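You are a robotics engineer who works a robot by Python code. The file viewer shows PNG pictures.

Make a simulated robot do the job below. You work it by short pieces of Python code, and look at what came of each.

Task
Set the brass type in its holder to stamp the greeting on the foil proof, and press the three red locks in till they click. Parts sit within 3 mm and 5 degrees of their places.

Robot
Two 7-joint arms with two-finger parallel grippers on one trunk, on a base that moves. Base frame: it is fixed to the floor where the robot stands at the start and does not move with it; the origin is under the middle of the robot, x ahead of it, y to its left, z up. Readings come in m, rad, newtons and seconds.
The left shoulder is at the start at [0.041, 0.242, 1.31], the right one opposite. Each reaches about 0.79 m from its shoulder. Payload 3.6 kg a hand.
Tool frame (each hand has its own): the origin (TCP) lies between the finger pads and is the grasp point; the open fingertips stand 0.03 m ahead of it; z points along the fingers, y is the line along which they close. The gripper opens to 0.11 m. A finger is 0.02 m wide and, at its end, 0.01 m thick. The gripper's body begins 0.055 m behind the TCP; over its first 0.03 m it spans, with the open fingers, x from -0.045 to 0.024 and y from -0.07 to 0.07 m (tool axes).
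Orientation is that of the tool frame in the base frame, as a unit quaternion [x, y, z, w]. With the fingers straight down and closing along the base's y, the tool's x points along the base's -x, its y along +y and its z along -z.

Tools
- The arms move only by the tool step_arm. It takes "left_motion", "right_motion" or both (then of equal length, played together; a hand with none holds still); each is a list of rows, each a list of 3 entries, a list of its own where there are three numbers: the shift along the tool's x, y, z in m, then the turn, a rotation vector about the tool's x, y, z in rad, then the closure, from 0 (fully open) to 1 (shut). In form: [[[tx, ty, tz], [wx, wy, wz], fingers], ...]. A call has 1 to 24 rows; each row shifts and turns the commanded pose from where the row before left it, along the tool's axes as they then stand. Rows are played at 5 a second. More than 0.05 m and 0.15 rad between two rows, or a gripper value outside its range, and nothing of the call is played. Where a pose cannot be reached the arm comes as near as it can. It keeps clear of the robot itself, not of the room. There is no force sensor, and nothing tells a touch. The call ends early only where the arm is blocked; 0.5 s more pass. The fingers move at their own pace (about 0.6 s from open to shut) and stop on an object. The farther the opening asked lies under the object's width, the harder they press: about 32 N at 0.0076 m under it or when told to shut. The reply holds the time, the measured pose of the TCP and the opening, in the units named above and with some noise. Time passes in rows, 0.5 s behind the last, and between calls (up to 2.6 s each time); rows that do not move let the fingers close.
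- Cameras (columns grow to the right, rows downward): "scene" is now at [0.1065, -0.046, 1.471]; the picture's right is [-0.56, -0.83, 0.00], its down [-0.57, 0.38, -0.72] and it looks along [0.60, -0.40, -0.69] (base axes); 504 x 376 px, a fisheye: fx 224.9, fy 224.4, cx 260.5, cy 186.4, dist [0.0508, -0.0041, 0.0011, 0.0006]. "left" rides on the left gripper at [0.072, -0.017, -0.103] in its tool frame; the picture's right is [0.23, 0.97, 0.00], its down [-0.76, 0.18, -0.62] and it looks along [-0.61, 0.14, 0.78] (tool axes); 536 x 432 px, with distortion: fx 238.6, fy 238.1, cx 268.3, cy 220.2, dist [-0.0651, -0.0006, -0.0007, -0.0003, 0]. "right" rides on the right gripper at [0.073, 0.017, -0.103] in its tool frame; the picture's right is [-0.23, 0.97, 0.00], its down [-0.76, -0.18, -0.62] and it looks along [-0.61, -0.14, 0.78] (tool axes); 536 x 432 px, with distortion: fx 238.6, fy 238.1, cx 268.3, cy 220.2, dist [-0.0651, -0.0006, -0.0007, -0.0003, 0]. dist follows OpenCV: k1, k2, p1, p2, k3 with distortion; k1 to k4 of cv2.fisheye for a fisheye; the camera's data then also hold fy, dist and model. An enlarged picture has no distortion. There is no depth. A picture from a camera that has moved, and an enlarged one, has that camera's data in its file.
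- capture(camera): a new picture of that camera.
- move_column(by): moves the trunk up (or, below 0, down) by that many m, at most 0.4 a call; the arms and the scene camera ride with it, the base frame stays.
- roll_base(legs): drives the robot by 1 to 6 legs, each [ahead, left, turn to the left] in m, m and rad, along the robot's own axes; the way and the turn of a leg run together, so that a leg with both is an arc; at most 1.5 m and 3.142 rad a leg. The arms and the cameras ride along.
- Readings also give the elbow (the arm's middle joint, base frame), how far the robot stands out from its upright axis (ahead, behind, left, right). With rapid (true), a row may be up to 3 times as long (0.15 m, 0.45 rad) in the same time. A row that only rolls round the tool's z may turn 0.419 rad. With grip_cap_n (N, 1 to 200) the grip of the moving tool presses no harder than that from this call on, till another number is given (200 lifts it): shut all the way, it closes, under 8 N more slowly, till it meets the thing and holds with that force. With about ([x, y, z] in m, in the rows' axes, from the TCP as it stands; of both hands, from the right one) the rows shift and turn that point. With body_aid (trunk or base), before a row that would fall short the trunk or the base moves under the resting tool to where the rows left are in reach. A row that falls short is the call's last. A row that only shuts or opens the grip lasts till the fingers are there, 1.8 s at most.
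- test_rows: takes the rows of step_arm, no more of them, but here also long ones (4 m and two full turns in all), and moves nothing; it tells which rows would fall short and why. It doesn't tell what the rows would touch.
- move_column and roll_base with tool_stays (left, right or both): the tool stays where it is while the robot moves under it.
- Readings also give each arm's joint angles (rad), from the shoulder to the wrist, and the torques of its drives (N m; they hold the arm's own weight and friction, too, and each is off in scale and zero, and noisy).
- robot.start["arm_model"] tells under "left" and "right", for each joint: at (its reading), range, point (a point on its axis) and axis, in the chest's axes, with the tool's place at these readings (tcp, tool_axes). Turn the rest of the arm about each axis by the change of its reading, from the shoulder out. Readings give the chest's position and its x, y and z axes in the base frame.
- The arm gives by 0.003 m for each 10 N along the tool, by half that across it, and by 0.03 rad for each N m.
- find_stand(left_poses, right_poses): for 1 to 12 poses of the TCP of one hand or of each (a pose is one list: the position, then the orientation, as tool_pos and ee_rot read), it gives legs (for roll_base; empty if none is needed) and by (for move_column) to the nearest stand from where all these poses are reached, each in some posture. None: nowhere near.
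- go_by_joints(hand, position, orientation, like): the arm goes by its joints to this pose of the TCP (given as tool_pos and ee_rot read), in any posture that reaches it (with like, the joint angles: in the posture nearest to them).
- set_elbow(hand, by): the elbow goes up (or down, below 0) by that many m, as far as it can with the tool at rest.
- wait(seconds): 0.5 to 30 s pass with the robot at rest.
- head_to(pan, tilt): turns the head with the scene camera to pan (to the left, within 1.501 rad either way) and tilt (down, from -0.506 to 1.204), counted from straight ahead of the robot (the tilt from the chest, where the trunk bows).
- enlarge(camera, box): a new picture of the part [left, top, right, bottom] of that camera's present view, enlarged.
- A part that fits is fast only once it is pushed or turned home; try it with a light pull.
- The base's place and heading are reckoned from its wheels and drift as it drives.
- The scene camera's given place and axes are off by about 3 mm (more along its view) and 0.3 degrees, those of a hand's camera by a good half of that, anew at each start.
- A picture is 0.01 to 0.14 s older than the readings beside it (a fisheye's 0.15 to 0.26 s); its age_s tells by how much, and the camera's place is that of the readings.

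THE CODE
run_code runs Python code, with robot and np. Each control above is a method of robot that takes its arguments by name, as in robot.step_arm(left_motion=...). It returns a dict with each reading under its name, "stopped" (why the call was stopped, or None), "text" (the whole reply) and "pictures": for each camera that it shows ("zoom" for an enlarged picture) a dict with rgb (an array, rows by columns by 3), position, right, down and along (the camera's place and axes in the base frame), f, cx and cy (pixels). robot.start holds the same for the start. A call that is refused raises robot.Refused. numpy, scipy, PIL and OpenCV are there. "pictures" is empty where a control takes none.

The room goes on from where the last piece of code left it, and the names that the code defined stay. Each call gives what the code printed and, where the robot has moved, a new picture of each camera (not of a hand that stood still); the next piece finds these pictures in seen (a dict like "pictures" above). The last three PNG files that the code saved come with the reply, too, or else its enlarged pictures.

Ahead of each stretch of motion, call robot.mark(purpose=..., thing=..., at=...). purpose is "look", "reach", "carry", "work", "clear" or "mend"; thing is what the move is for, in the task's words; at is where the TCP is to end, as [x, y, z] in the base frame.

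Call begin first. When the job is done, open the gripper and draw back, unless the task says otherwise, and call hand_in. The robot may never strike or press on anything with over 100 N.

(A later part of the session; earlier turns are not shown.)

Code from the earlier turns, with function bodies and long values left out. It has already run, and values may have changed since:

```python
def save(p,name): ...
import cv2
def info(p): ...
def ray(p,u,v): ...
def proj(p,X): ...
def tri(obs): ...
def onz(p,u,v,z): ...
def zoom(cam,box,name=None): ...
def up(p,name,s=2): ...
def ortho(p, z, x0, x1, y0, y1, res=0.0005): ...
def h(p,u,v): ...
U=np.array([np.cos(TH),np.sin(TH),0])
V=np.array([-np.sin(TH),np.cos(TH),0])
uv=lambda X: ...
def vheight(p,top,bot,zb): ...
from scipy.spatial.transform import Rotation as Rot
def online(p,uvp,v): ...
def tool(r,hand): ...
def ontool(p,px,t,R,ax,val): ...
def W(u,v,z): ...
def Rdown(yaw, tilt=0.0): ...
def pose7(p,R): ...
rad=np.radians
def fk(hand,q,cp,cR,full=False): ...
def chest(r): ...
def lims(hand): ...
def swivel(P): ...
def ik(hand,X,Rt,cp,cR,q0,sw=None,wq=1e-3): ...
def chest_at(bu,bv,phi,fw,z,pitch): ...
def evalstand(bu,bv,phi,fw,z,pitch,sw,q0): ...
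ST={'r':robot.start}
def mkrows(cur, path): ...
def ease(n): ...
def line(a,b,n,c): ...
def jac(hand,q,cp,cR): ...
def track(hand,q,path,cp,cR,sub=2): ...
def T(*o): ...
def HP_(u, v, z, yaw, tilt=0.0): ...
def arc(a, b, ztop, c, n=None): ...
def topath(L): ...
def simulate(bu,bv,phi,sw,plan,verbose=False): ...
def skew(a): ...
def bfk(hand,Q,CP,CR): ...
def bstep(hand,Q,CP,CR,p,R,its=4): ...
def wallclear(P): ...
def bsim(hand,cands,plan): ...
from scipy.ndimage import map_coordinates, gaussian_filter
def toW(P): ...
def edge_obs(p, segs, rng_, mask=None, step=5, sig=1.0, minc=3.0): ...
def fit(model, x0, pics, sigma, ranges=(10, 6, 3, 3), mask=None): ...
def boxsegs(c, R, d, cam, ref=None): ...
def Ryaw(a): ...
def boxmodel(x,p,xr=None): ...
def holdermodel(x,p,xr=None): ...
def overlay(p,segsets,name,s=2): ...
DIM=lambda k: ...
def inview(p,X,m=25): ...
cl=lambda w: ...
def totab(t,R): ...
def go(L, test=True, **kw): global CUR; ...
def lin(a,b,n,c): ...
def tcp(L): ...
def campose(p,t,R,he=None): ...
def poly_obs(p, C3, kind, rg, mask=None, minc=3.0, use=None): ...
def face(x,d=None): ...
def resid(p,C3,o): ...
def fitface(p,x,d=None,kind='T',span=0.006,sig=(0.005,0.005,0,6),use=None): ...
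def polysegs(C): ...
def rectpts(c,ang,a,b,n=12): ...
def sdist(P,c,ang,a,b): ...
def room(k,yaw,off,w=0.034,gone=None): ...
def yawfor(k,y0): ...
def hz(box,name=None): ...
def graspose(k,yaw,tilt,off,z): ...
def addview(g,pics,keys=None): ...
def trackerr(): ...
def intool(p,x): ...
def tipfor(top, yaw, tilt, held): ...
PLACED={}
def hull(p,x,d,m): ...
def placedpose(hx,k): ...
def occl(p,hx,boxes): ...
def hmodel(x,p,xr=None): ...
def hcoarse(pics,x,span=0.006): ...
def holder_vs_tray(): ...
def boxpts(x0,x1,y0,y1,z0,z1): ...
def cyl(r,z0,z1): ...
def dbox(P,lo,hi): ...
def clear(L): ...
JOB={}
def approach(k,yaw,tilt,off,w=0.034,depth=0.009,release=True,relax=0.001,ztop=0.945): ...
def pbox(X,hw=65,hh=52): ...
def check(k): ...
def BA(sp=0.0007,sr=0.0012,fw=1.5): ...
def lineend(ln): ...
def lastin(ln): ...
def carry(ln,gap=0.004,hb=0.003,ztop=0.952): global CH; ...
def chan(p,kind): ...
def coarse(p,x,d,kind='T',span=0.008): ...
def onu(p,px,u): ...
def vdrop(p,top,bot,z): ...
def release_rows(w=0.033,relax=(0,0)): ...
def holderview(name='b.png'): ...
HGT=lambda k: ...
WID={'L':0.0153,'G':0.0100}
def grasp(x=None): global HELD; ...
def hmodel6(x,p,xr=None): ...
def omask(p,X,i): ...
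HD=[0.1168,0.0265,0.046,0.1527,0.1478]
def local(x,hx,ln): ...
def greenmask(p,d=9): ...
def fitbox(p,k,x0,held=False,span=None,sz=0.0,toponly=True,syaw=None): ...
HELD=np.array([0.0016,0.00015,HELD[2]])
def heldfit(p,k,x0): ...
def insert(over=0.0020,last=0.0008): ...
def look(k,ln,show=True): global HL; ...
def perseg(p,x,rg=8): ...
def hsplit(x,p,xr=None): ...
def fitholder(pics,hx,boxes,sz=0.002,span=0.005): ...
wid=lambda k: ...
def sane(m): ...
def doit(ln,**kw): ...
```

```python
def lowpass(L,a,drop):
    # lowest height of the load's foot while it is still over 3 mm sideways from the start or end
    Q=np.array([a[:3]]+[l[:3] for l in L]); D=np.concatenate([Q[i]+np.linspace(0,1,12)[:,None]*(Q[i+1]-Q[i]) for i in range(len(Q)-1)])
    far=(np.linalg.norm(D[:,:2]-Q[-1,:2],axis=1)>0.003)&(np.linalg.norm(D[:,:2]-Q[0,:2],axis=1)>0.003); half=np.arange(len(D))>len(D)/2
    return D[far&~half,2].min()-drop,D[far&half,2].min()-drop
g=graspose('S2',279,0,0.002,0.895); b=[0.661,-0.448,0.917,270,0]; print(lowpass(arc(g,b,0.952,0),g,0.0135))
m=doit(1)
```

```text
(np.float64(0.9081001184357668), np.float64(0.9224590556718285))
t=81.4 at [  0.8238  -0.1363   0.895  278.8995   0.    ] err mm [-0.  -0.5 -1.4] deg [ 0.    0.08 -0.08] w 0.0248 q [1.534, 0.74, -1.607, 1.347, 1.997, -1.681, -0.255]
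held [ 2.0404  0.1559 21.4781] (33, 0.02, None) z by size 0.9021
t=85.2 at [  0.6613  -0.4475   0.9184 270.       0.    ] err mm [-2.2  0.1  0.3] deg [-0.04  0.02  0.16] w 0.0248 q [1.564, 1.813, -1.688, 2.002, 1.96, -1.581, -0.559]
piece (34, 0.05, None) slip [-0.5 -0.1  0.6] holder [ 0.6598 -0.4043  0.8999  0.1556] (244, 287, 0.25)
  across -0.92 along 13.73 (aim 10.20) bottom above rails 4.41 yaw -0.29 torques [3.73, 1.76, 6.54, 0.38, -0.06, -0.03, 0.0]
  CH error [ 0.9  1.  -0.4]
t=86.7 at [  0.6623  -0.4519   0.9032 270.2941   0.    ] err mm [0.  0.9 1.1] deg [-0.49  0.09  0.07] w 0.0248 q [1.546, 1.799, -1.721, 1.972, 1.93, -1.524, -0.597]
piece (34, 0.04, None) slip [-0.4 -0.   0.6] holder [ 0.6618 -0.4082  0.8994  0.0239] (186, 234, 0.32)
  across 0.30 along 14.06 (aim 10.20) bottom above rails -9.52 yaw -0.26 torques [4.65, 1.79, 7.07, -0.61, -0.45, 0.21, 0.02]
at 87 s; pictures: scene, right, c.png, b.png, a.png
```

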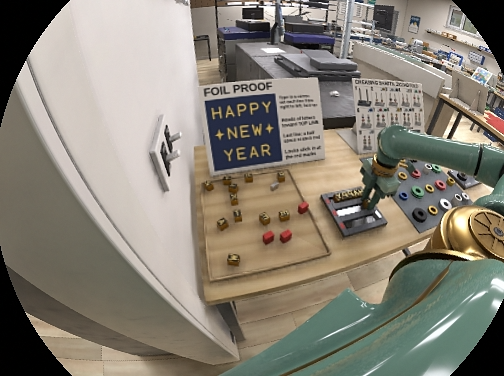

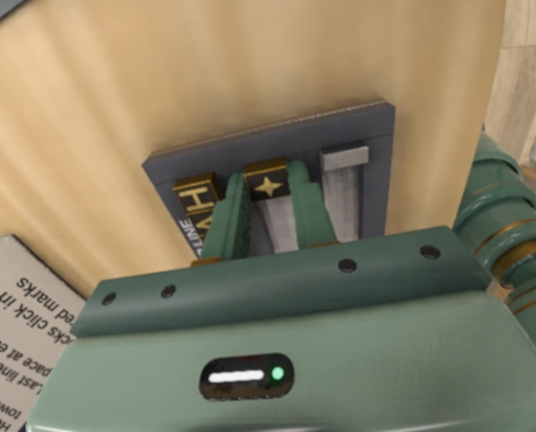

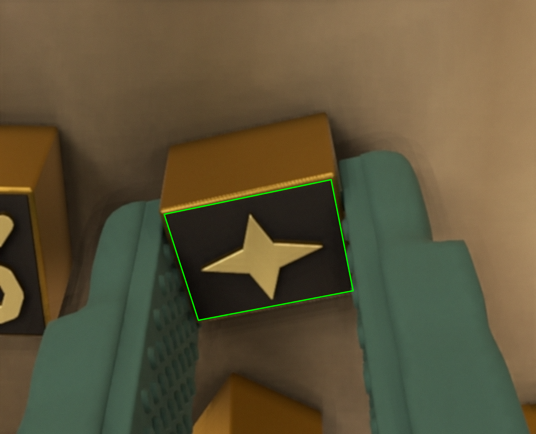

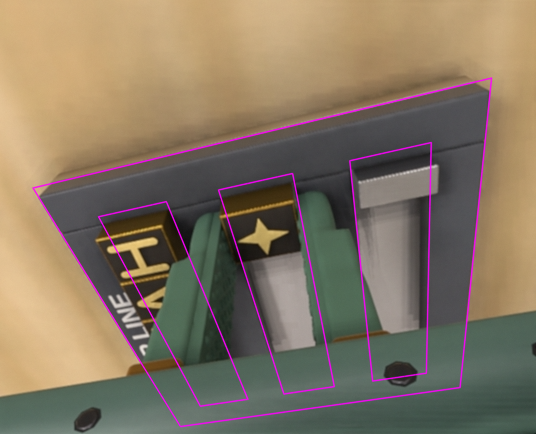

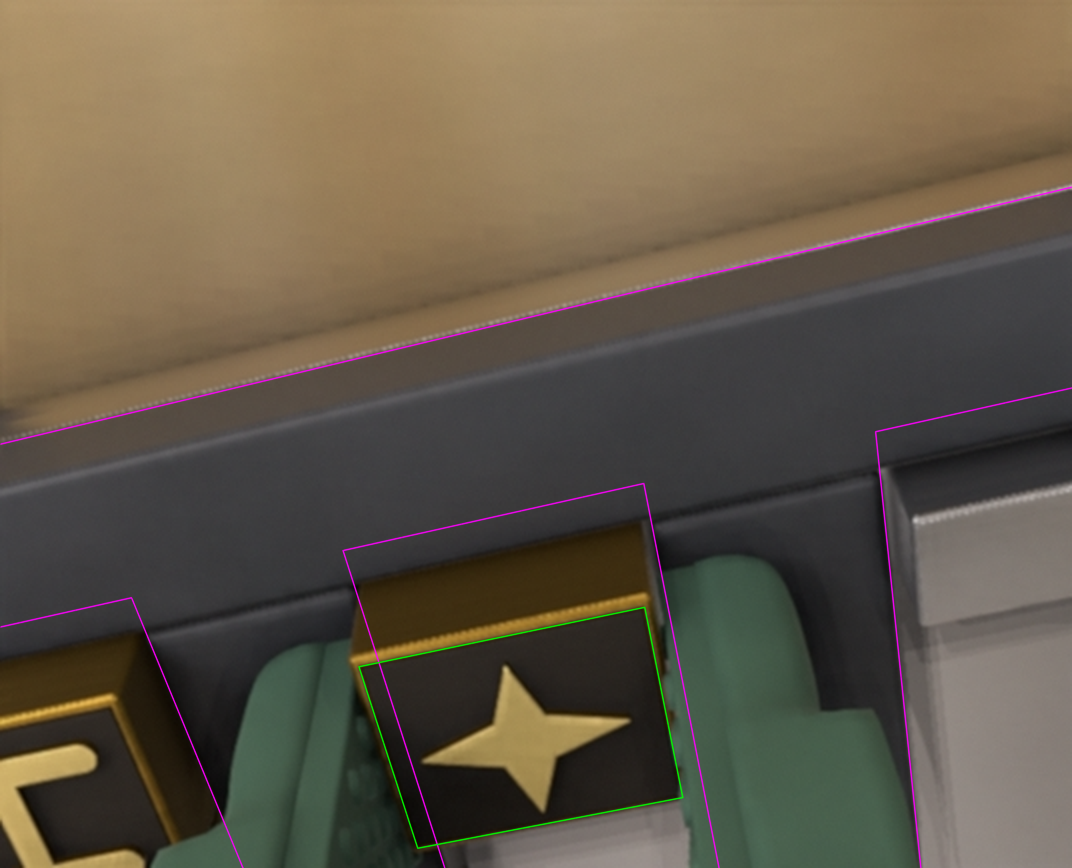

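```python
def seams(x):
    S=[]
    for sv in (-1,1):
        for u0,u1 in [(-0.0763,-0.0593),(-0.0327,-0.0133),(0.0133,0.0327),(0.0593,0.0763)]: S.append([(u0,sv*HD[0]/2,0),(u1,sv*HD[0]/2,0)])
    return W(*x[:3])+np.array(S)@Ryaw(x[3]).T
def hcoarse(pics,x,span=0.006):
    S=hmodel(x,None); ts=np.linspace(0.03,0.97,40)[:,None,None]; P=(S[:,0]+ts*(S[:,1]-S[:,0])).reshape(-1,3)
    S=seams(x); ts=np.linspace(0.1,0.9,12)[:,None,None]; P2=(S[:,0]+ts*(S[:,1]-S[:,0])).reshape(-1,3)
    D=np.array([(a,b) for a in np.arange(-span,span+1e-6,0.0003) for b in np.arange(-span,span+1e-6,0.0003)]); DW=D[:,:1]*U+D[:,1:]*V; sc=0
    for p in pics:
        g=gaussian_filter(np.sqrt(p['rgb'].astype(float)*255),(1.2,1.2,0)); G=np.sqrt((np.gradient(g,axis=0)**2+np.gradient(g,axis=1)**2).sum(2)); G=np.minimum(G,5)*(1-p['occ'])
        gr=g.mean(2); Dk=np.clip(gaussian_filter(gr,3)-gr,0,4)*(1-p['occ'])
        for Im,Q,w in ((G,P,1),(Dk,P2,4)):
            q=proj(p,(Q[None]+DW[:,None]).reshape(-1,3)); sc=sc+w*map_coordinates(Im,[q[:,1],q[:,0]],order=1).reshape(len(D),-1).sum(1)
    y=np.array(x,float); y[:2]+=D[np.argmax(sc)]; return y
_fh=fitholder
def fitholder(pics,hx,boxes,sz=0.002,span=0.005):
    return _fh(pics,[0.6607,-0.4048,0.8988,0.03] if sz else hx,boxes,sz,0.003)
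m=look('S2',1,False)
PLACED['S2']=(1,0.0102)
x=approach('N',305,15,0.004,depth=0.0075,relax=(0.0005,0.0005),ztop=0.95)
up(zoom('scene',[150,80,270,215]),'b.png')
```

```text
piece (34, 0.04, None) slip [-0.5 -0.   0.6] holder [ 0.6618 -0.4047  0.8995  0.0285] (200, 238, 0.25)
  across 0.34 along 10.60 (aim 10.20) bottom above rails -9.56 yaw -0.28 torques [4.65, 1.79, 7.07, -0.61, -0.45, 0.21, 0.02]
room (np.float64(33.1), 'S1') clear [18 78 39]
t=87.8 at [  0.6623  -0.4514   0.9037 270.2941   0.    ] err mm [-0.3 -0.5 -1. ] deg [-0.49  0.09  0.07] w 0.0337 q [1.545, 1.796, -1.717, 1.97, 1.932, -1.525, -0.595]
t=92.2 at [  0.8596  -0.0081   0.9202 303.5917  15.    ] err mm [ 0.  -0.2 -0.5] deg [-0.34 -0.05 -0.04] w 0.0337 q [1.543, 0.288, -1.48, 0.618, 2.248, -1.752, -0.965]
N seen [ 0.859  -0.0101  0.9037 33.7771] (40, 0.05, 68) shift [-2.7822  1.249   0.      0.1854]
at 92 s; pictures: scene, right, a.png, b.png
```

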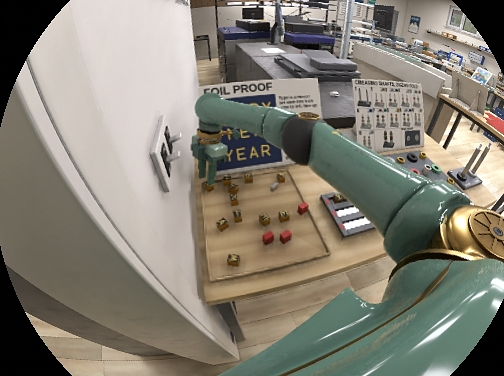

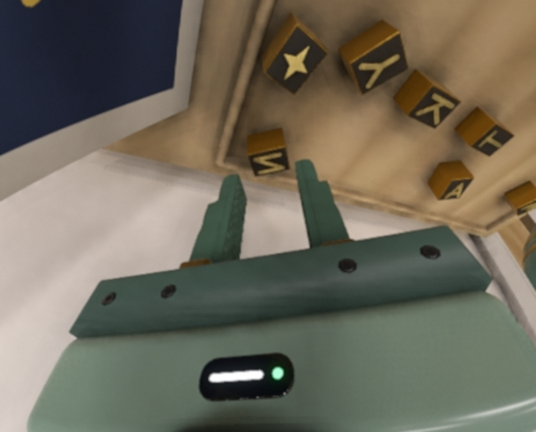

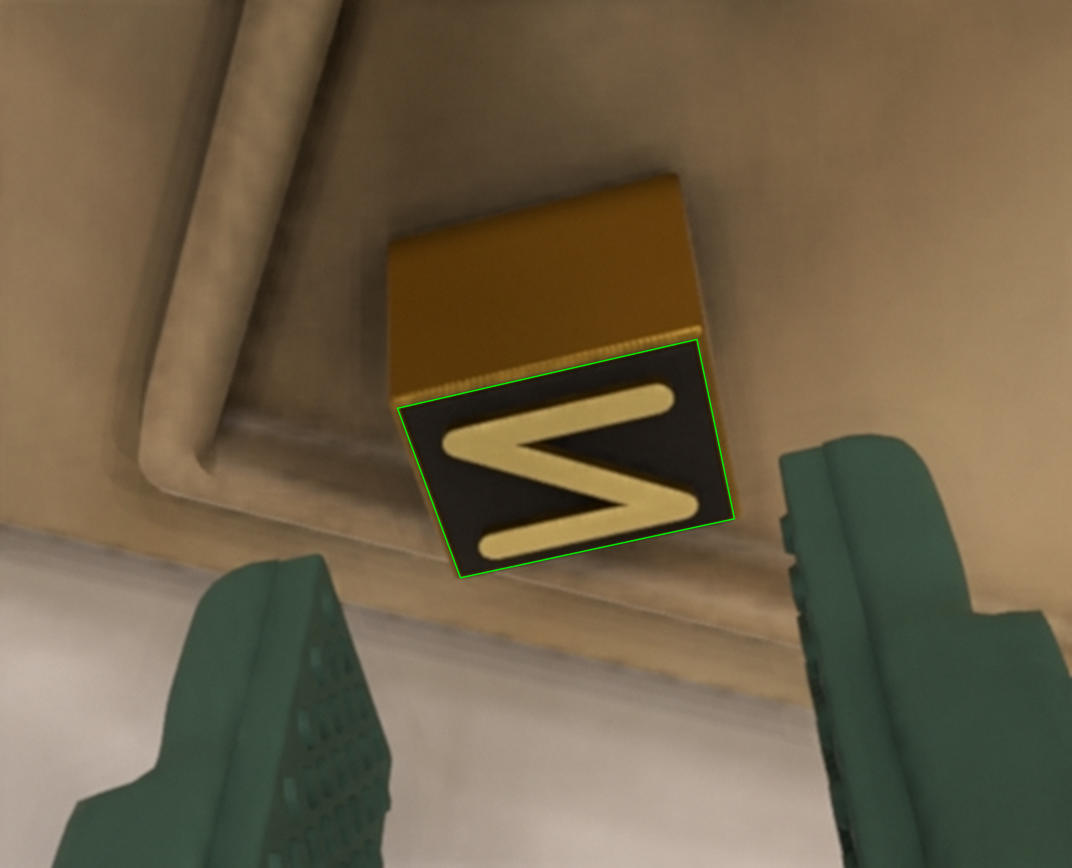

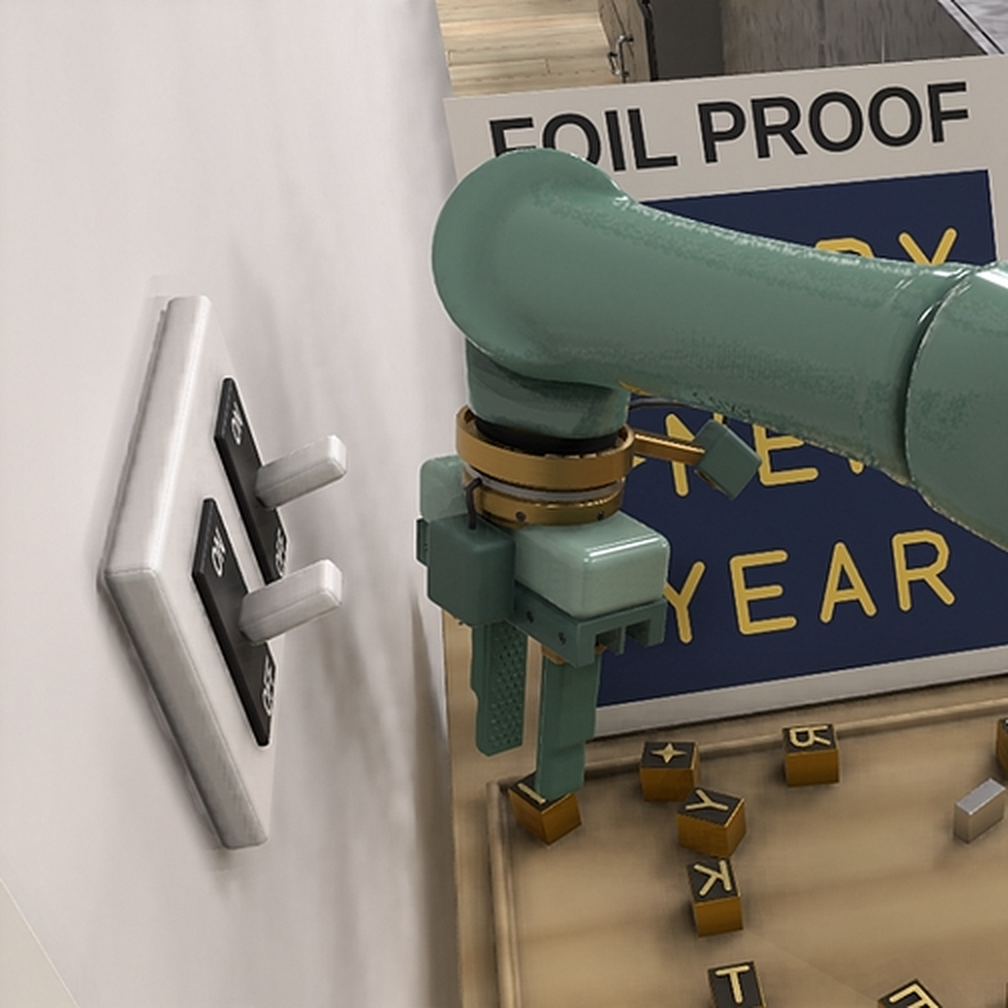

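```python
xs,o,e=fitface(JOB['p'],JOB['x'],span=0,sig=(0.004,0.004,0.004,3)); print(xs,e)
JOB['x']=(xs+JOB['x'])/2
if grasp(): m=carry(1,gap=0.0045,hb=0.004,ztop=0.955)
```

```text
[ 0.8588 -0.0097  0.9031 33.7608] (40, 0.04, None)
t=93.9 at [  0.8567  -0.0065   0.8961 303.7689  15.    ] err mm [ 2.6 -2.  -0.6] deg [-0.51 -0.05 -0.04] w 0.0246 q [1.501, 0.264, -1.471, 0.574, 2.213, -1.71, -1.012]
held [ 0.7892  0.12   20.9433] (38, 0.05, None) z by size 0.9041
t=97.8 at [  0.6619  -0.4259   0.9181 270.      15.    ] err mm [0.3 1.7 1.1] deg [-0.23 -0.11  0.09] w 0.0246 q [1.571, 1.834, -1.731, 1.902, 2.168, -1.414, -0.829]
piece (35, 0.03, None) slip [-0.5 -0.1  0.8] holder [ 0.6607 -0.4039  0.9003 -0.0766] (305, 344, 0.38)
  before it: S2 across -0.04 along 10.25 (noted 10.20) yaw 0.1 (35, 0.07, 40)
  across 1.42 along 35.80 (aim 30.20) bottom above rails 4.59 yaw 0.62 torques [3.54, 2.53, 6.8, 0.38, 0.12, 0.1, 0.01]
  CH error [-1.4 -1.1 -0.6]
at 98 s; pictures: scene, right, c.png, b.png, a.png
```

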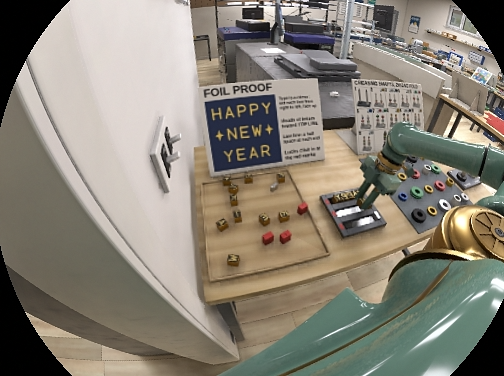

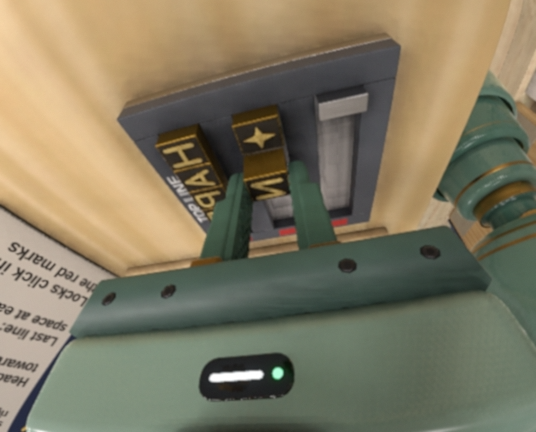

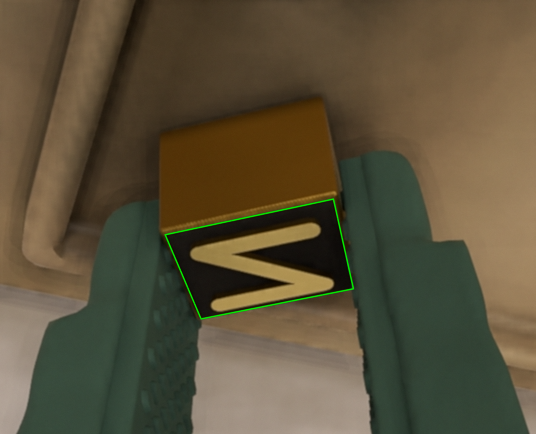

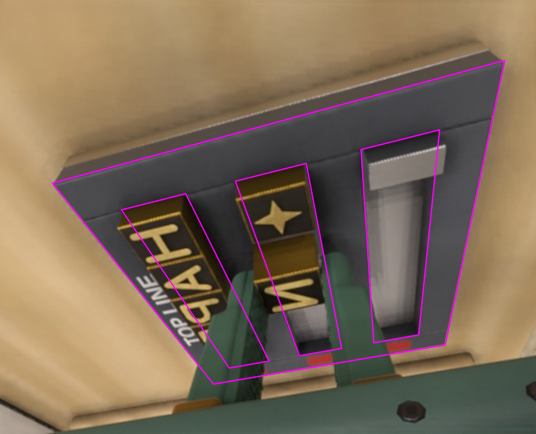

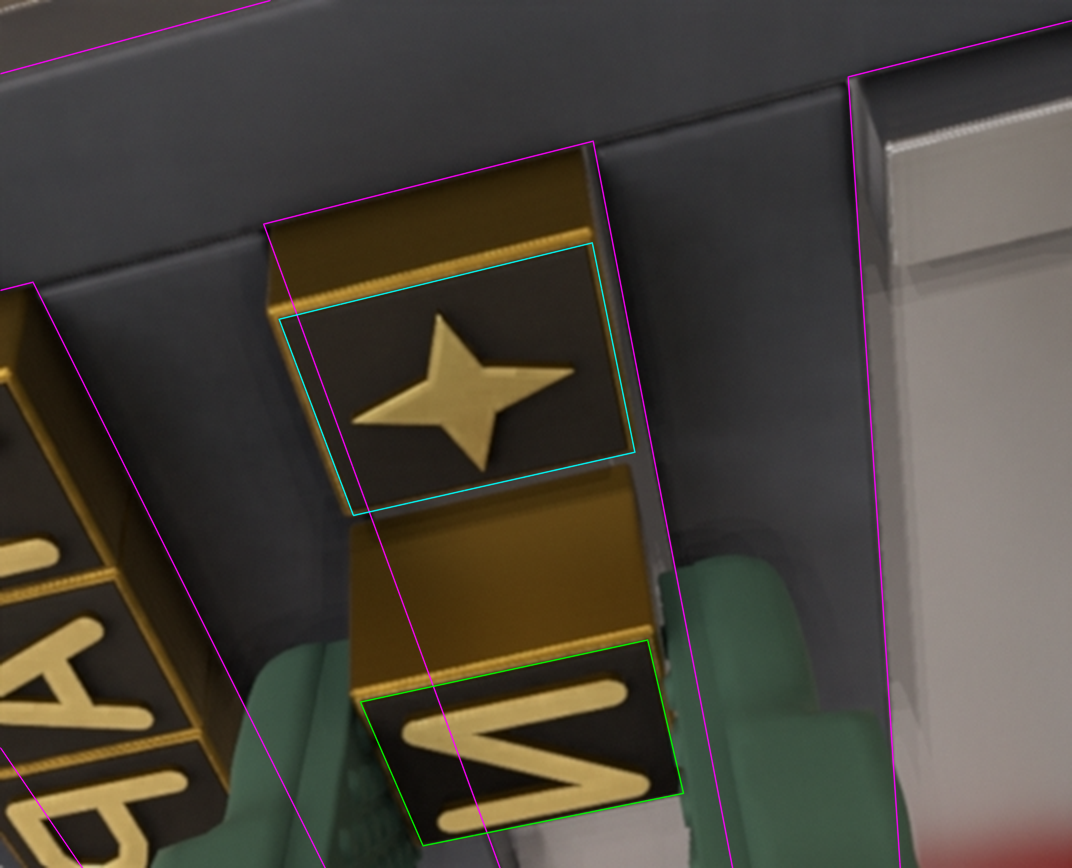

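```python
pa=JOB['pa']; xx=heldfit(pa,'N',np.r_[uv(pa['tool'][0]+pa['tool'][1]@HELD),0.])[0]
def pitchfit(p,xx,k):
    def mod(x,p,xr=None):
        g=lambda x:(W(*xx[:3]),Rot.from_rotvec(rad(x[0])*U+rad(x[1])*V).as_matrix()@Ryaw(xx[3]),np.array([0.0248,wid(k)-0.0004,HGT(k)]))
        return boxsegs(*g(x),p['position'],None if xr is None else g(xr))[4:]
    p['occ']=cv2.dilate(greenmask(p),np.ones((5,5)))
    x,e=fit(mod,[0,0],[p],[3,3],ranges=(6,4,2),mask=omask); return x,e,mod(x,p)
tl,e,S=pitchfit(pa,xx,'N'); print('lean in the grip',tl,e); overlay(pa,[(S,(0,255,0))],'c.png')
if np.abs(tl).max()<2.5: m=insert()
```

```text
lean in the grip [ 0.7325 -0.9936] (44, 0.3)
t=99.2 at [  0.6604  -0.4323   0.9027 269.3789  15.    ] err mm [-0.7  2.7  4.2] deg [-0.09  0.36  0.38] w 0.0246 q [1.559, 1.836, -1.77, 1.881, 2.15, -1.347, -0.88]
piece (36, 0.05, None) slip [-0.5 -0.1  0.4] holder [ 0.6597 -0.4049  0.9006  0.0302] (262, 318, 0.4)
  before it: S2 across -0.12 along 9.95 (noted 10.20) yaw 0.0 (40, 0.14, 48)
  across -0.04 along 31.11 (aim 30.20) bottom above rails -7.83 yaw -0.41 torques [0.4, 4.19, 3.83, -1.34, -0.73, -1.13, 0.16]
at 99 s; pictures: scene, right, c.png, b.png, a.png
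```

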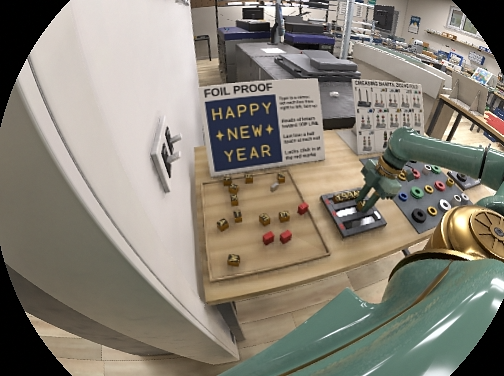

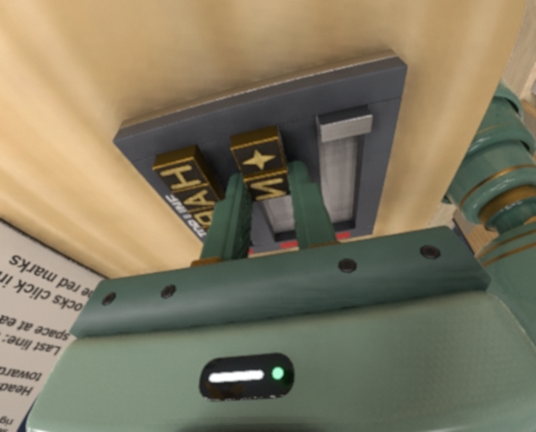

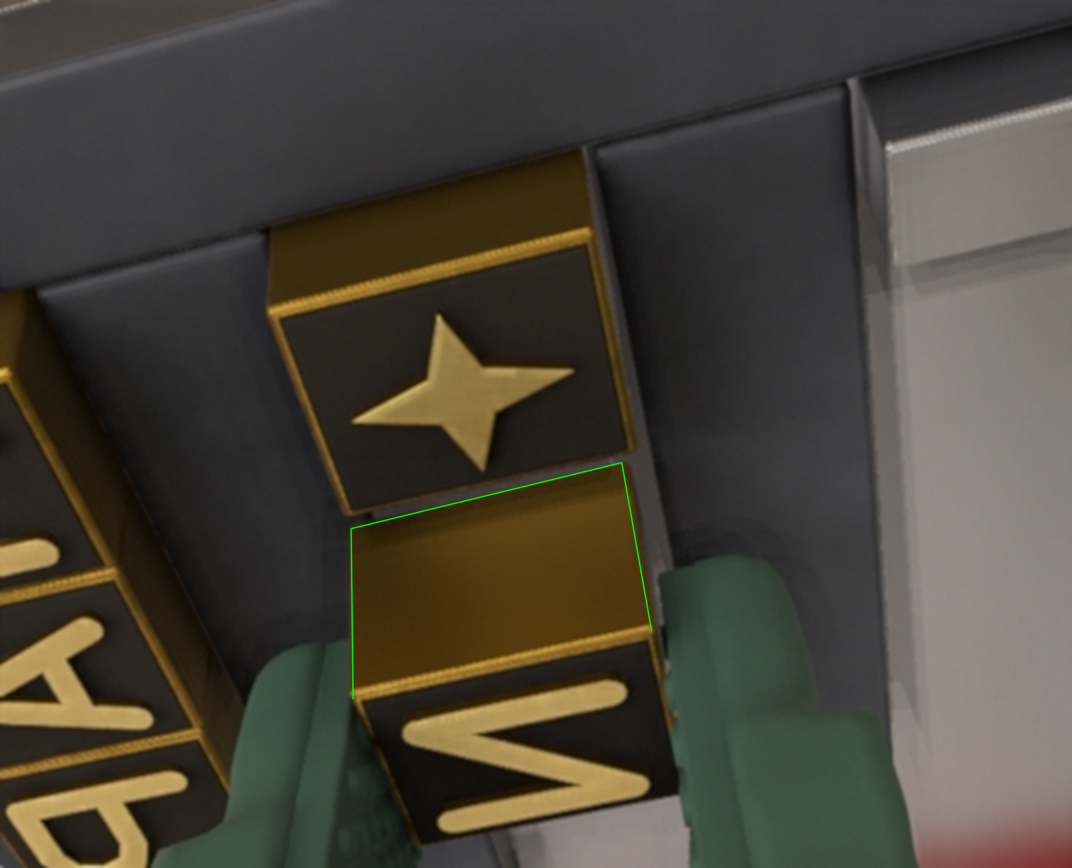

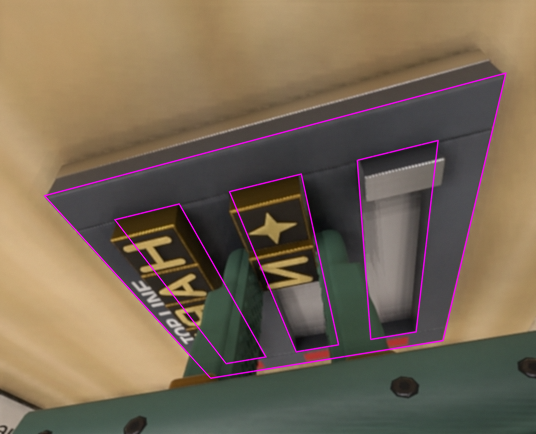

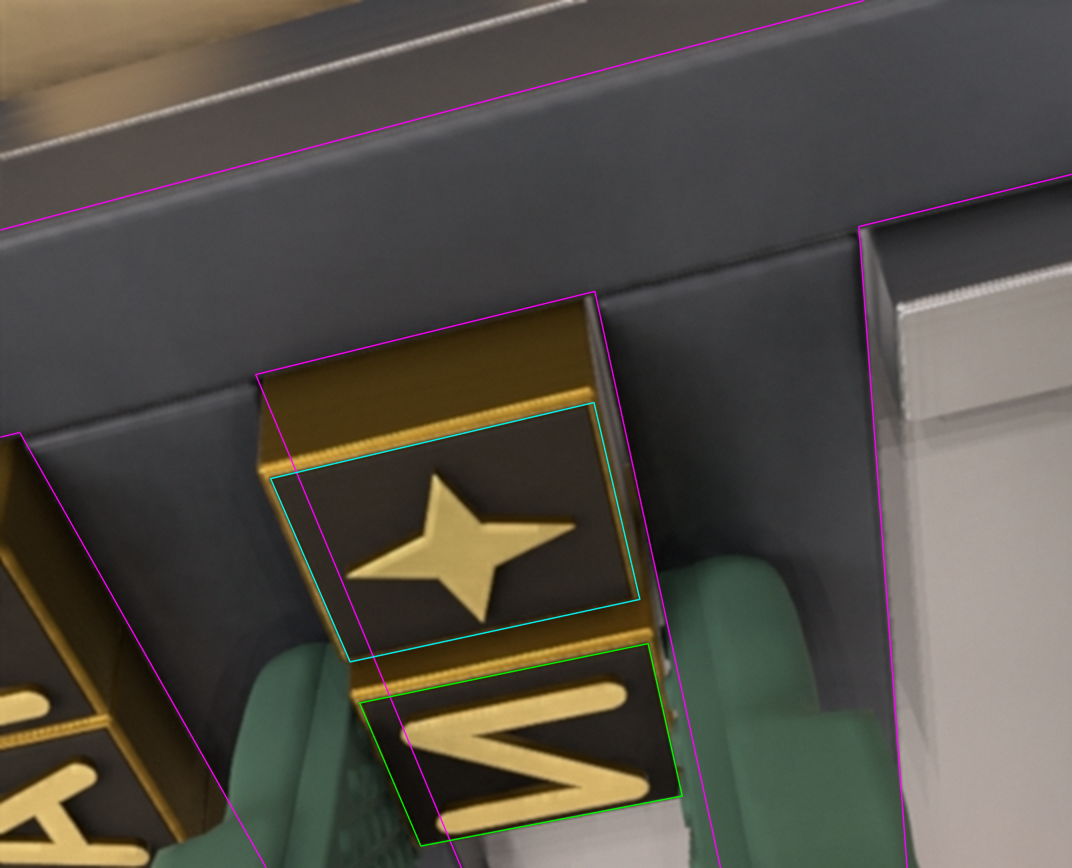

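```python
PLACED['N']=(1,0.0305)
x=approach('E1',291.5,0,0.003,relax=(0.0008,0.0015))
ph=holderview()
```

```text
room (np.float64(21.6), 'L1') clear [138 106 189]
t=100.3 at [  0.6604  -0.4315   0.9042 269.3789  15.    ] err mm [-0.7  0.1  1.2] deg [-0.27 -0.1   0.  ] w 0.0336 q [1.555, 1.834, -1.765, 1.878, 2.15, -1.358, -0.873]
t=102.9 at [  0.694   -0.1446   0.9177 291.6091   0.    ] err mm [-0.1  1.3 -1.5] deg [-0.3  -0.06 -0.25] w 0.0340 q [1.546, 0.965, -1.62, 1.983, 1.96, -1.744, -0.031]
E1 seen [ 0.6939 -0.1472  0.9037 21.6352] (40, 0.11, 57) shift [-1.2849  0.1825  0.      0.0261]
at 103 s; pictures: scene, right, a.png, b.png
```

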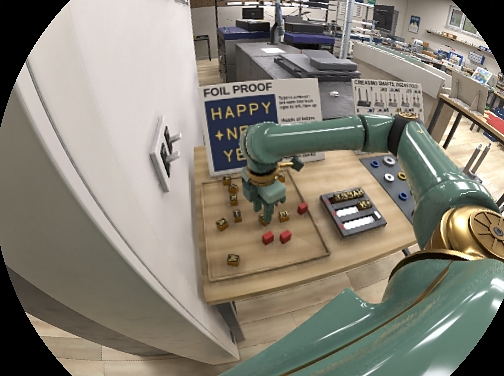

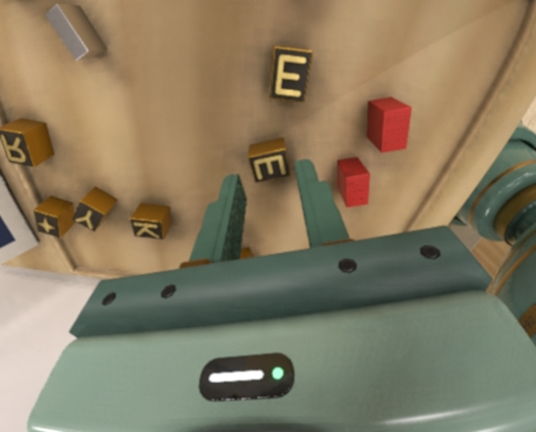

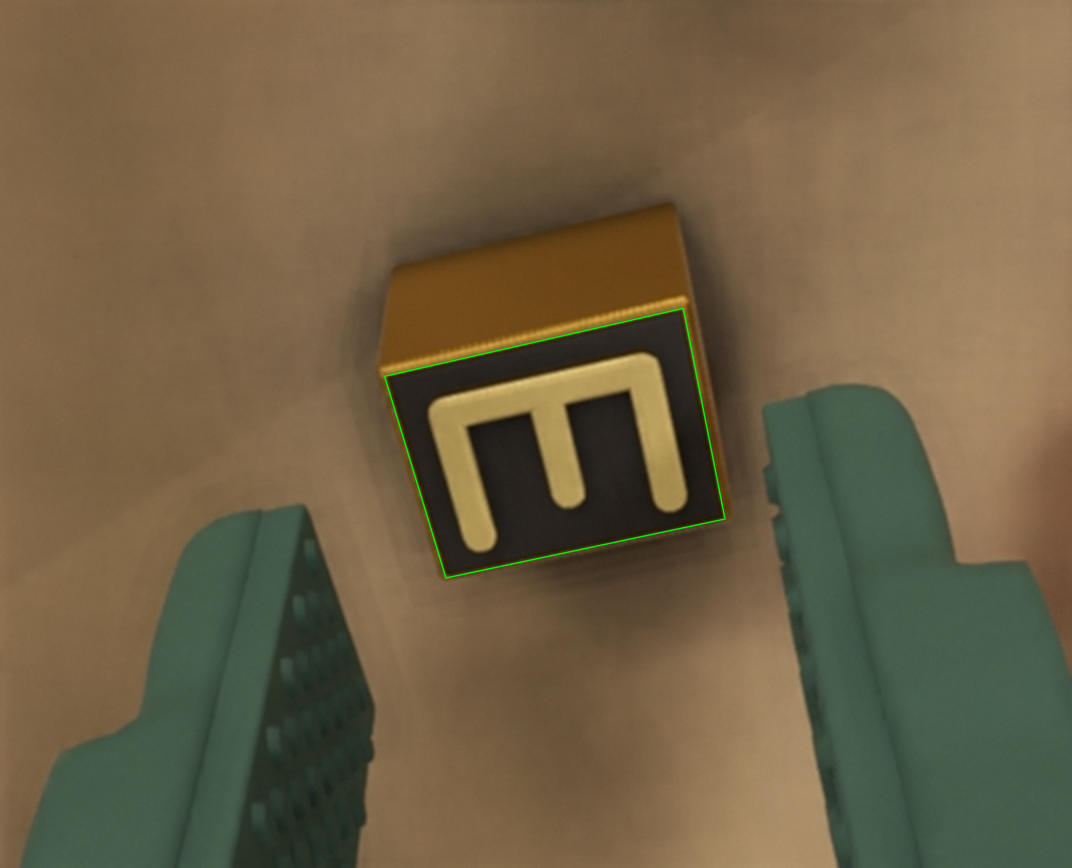

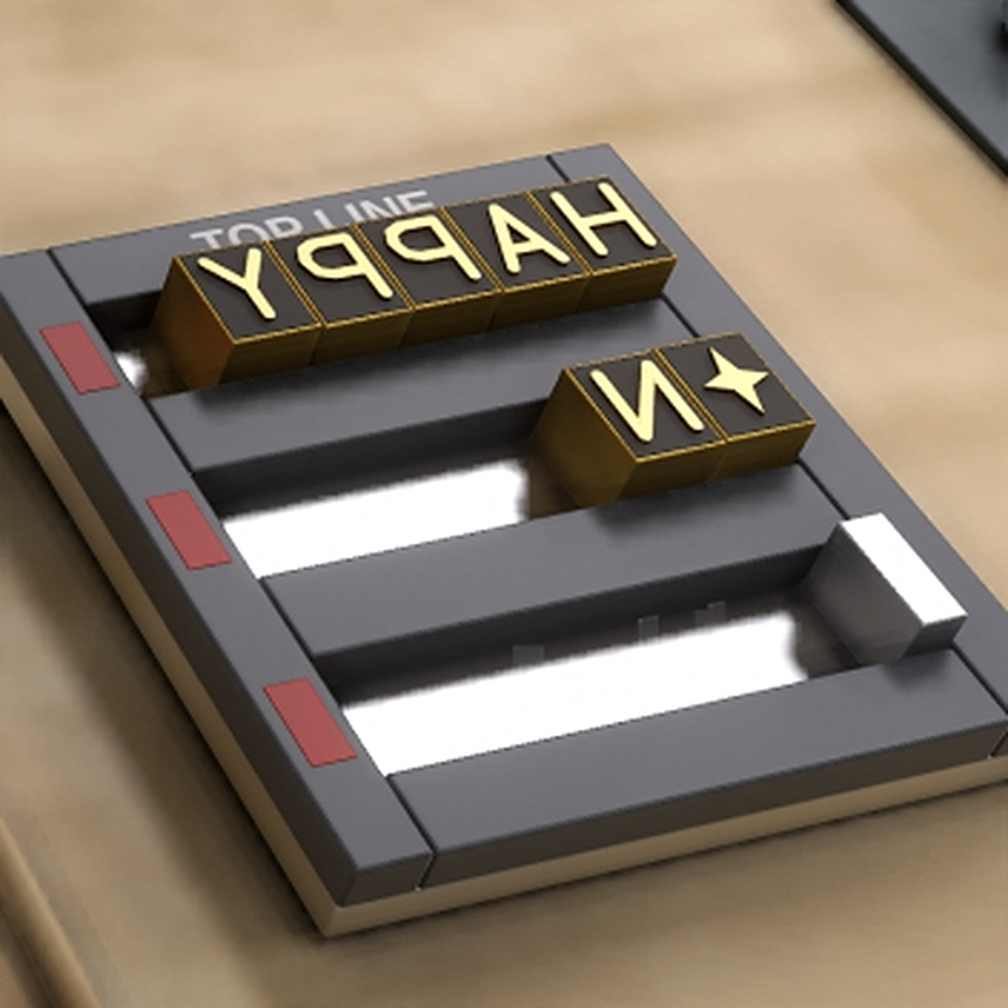

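```python
PLACED['N']=(1,0.0302)
def doit(ln,**kw):
    if not grasp(): print('grip not as expected'); return
    m=carry(ln,gap=0.0045,hb=0.004,ztop=0.955)
    if not sane(m): print('not inserting'); return
    return insert(**kw)
m=doit(1)
```

```text
t=105.1 at [  0.6928  -0.1451   0.8954 291.6352   0.    ] err mm [ 0.6 -0.4 -1.1] deg [-0.32  0.1  -0.24] w 0.0246 q [1.492, 0.963, -1.625, 1.974, 1.894, -1.698, -0.052]
held [ 1.536   0.0741 21.7664] (35, 0.02, None) z by size 0.9025
t=107.8 at [  0.661   -0.4081   0.9181 270.       0.    ] err mm [-0.9  1.6 -0.8] deg [-0.2   0.25  0.05] w 0.0246 q [1.539, 1.747, -1.662, 2.073, 1.948, -1.593, -0.414]
piece (34, 0.05, None) slip [-0.   0.1 -0.1] holder [ 0.6599 -0.4042  0.8986  0.0317] (288, 386, 0.32)
  before it: N across -0.11 along 30.17 (noted 30.20) yaw -0.0 (40, 0.28, 48)
  across 0.02 along 54.54 (aim 50.20) bottom above rails 4.69 yaw 0.10 torques [4.72, 2.05, 6.47, 0.23, -0.11, -0.05, 0.03]
  CH error [-0.   0.2 -0.7]
t=109.0 at [  0.6609  -0.4132   0.9026 269.8998   0.    ] err mm [-1.1  1.6  1. ] deg [-0.1   0.34  0.12] w 0.0246 q [1.518, 1.747, -1.691, 2.056, 1.904, -1.527, -0.454]
piece (33, 0.06, None) slip [ 0.1  0.  -0.2] holder [ 0.6599 -0.4055  0.899   0.0278] (293, 352, 0.23)
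  before it: N across -0.06 along 29.58 (noted 30.20) yaw 0.0 (40, 0.28, 54)
  across -0.21 along 50.63 (aim 50.20) bottom above rails -9.23 yaw 0.07 torques [3.58, 3.45, 5.12, 0.16, -0.09, -0.51, -0.02]
at 109 s; pictures: scene, right, c.png, b.png, a.png
```

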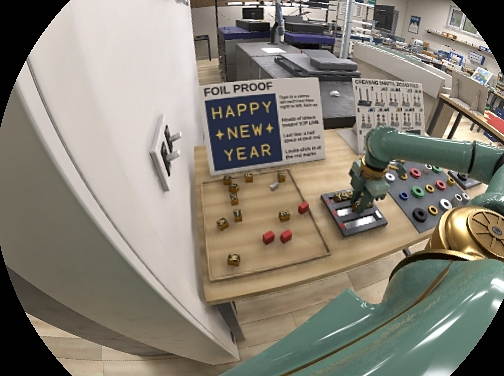

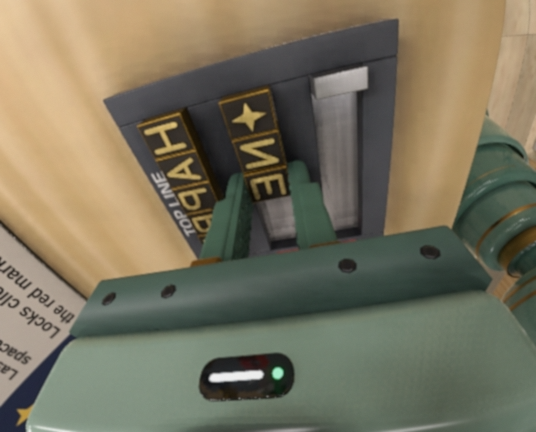

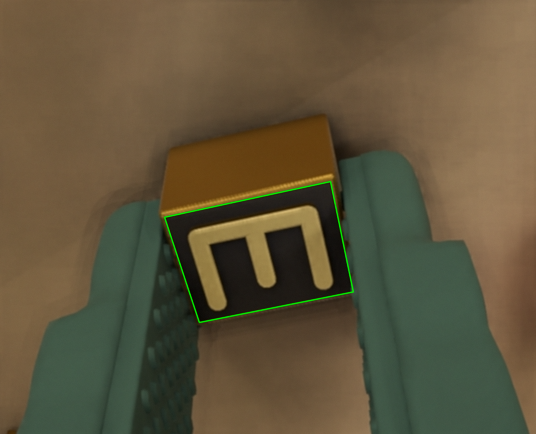

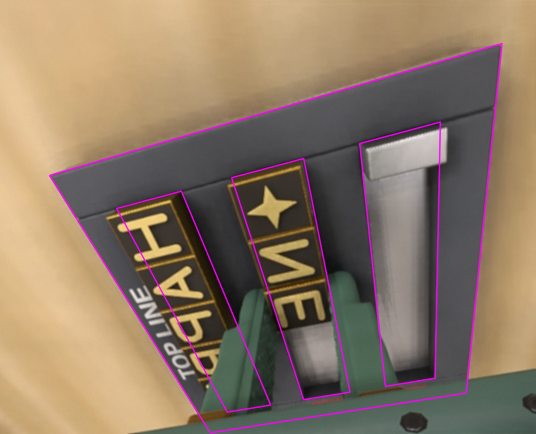

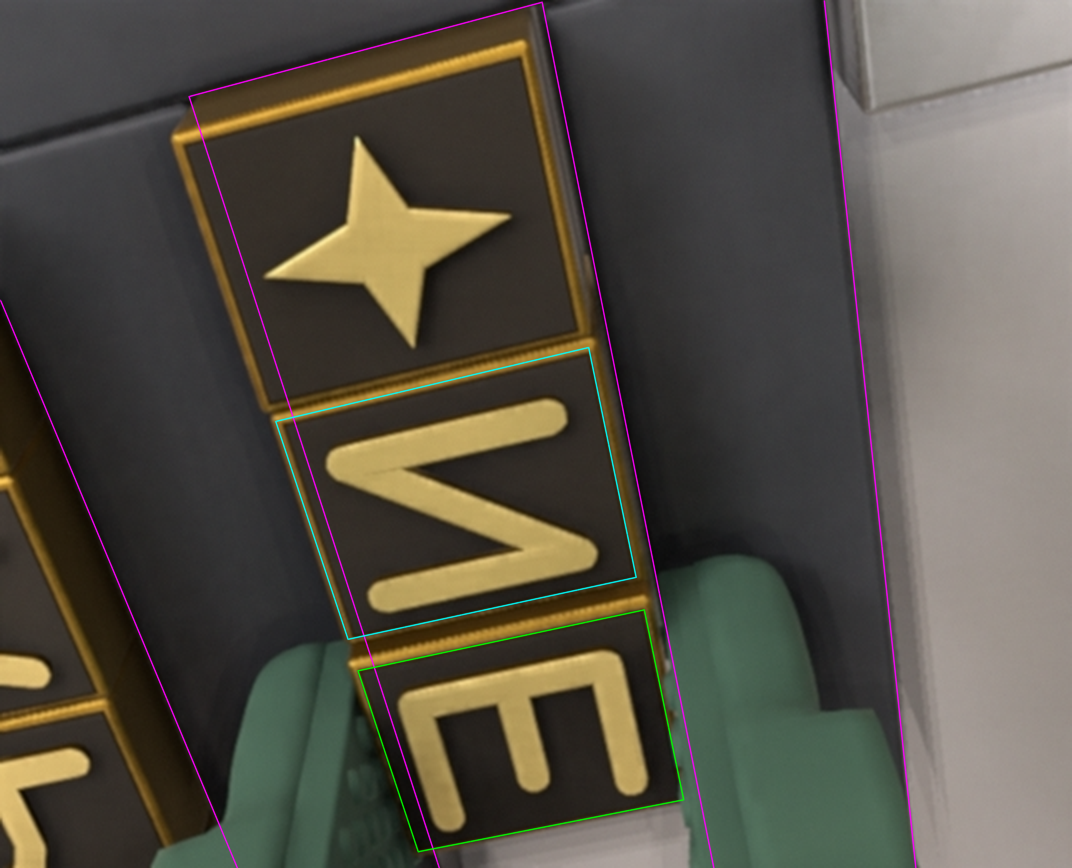

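```python
PLACED['E1']=(1,0.0502)
pw=zoom('scene',[335,105,435,205]); t,R=tool(ST['r'],'right')
C=t-R[:,2]*0.19; o=pw['position']; n=(C-o)/np.linalg.norm(C-o); a1=np.cross(n,[0,0,1]); a1/=np.linalg.norm(a1); a2=np.cross(n,a1)
circ=lambda r:polysegs([C+r*(np.cos(a)*a1+np.sin(a)*a2) for a in np.linspace(0,6.283,24,endpoint=False)])
overlay(pw,[(circ(0.047),(255,0,255)),(circ(0.06),(0,255,255)),([(t,C)],(255,255,0))],'a.png')
```

```text
at 109 s; pictures: a.png
```

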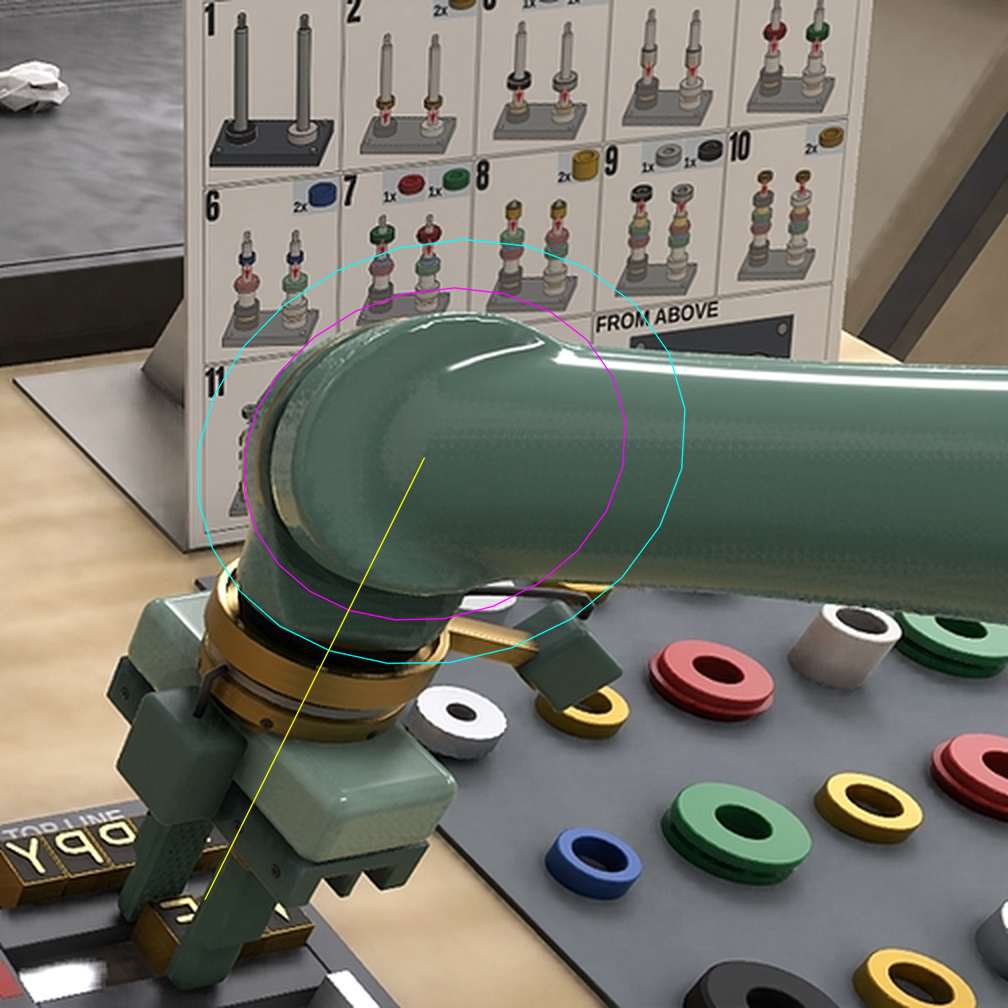

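```python
x=approach('W',338,0,0.003,relax=(0.0005,0.0005))
ph=holderview()
```

```text
room (np.float64(65.8), 'L1') clear [ 22  33 221]
t=109.6 at [  0.6609  -0.4127   0.9031 269.8998   0.    ] err mm [-1.1 -0.5  0.5] deg [-0.1 -0.3  0.2] w 0.0337 q [1.515, 1.742, -1.691, 2.058, 1.899, -1.534, -0.443]
t=112.9 at [  0.5904  -0.0455   0.9177 337.775    0.    ] err mm [2.7 2.8 0.4] deg [-0.18  0.14  0.07] w 0.0337 q [1.566, 0.656, -1.662, 2.161, 1.946, -1.792, -0.33]
W seen [ 0.5931 -0.0457  0.9037 67.574 ] (40, 0.08, 72) shift [-0.1223  1.0164  0.     -0.201 ]
at 113 s; pictures: scene, right, a.png, b.png
```

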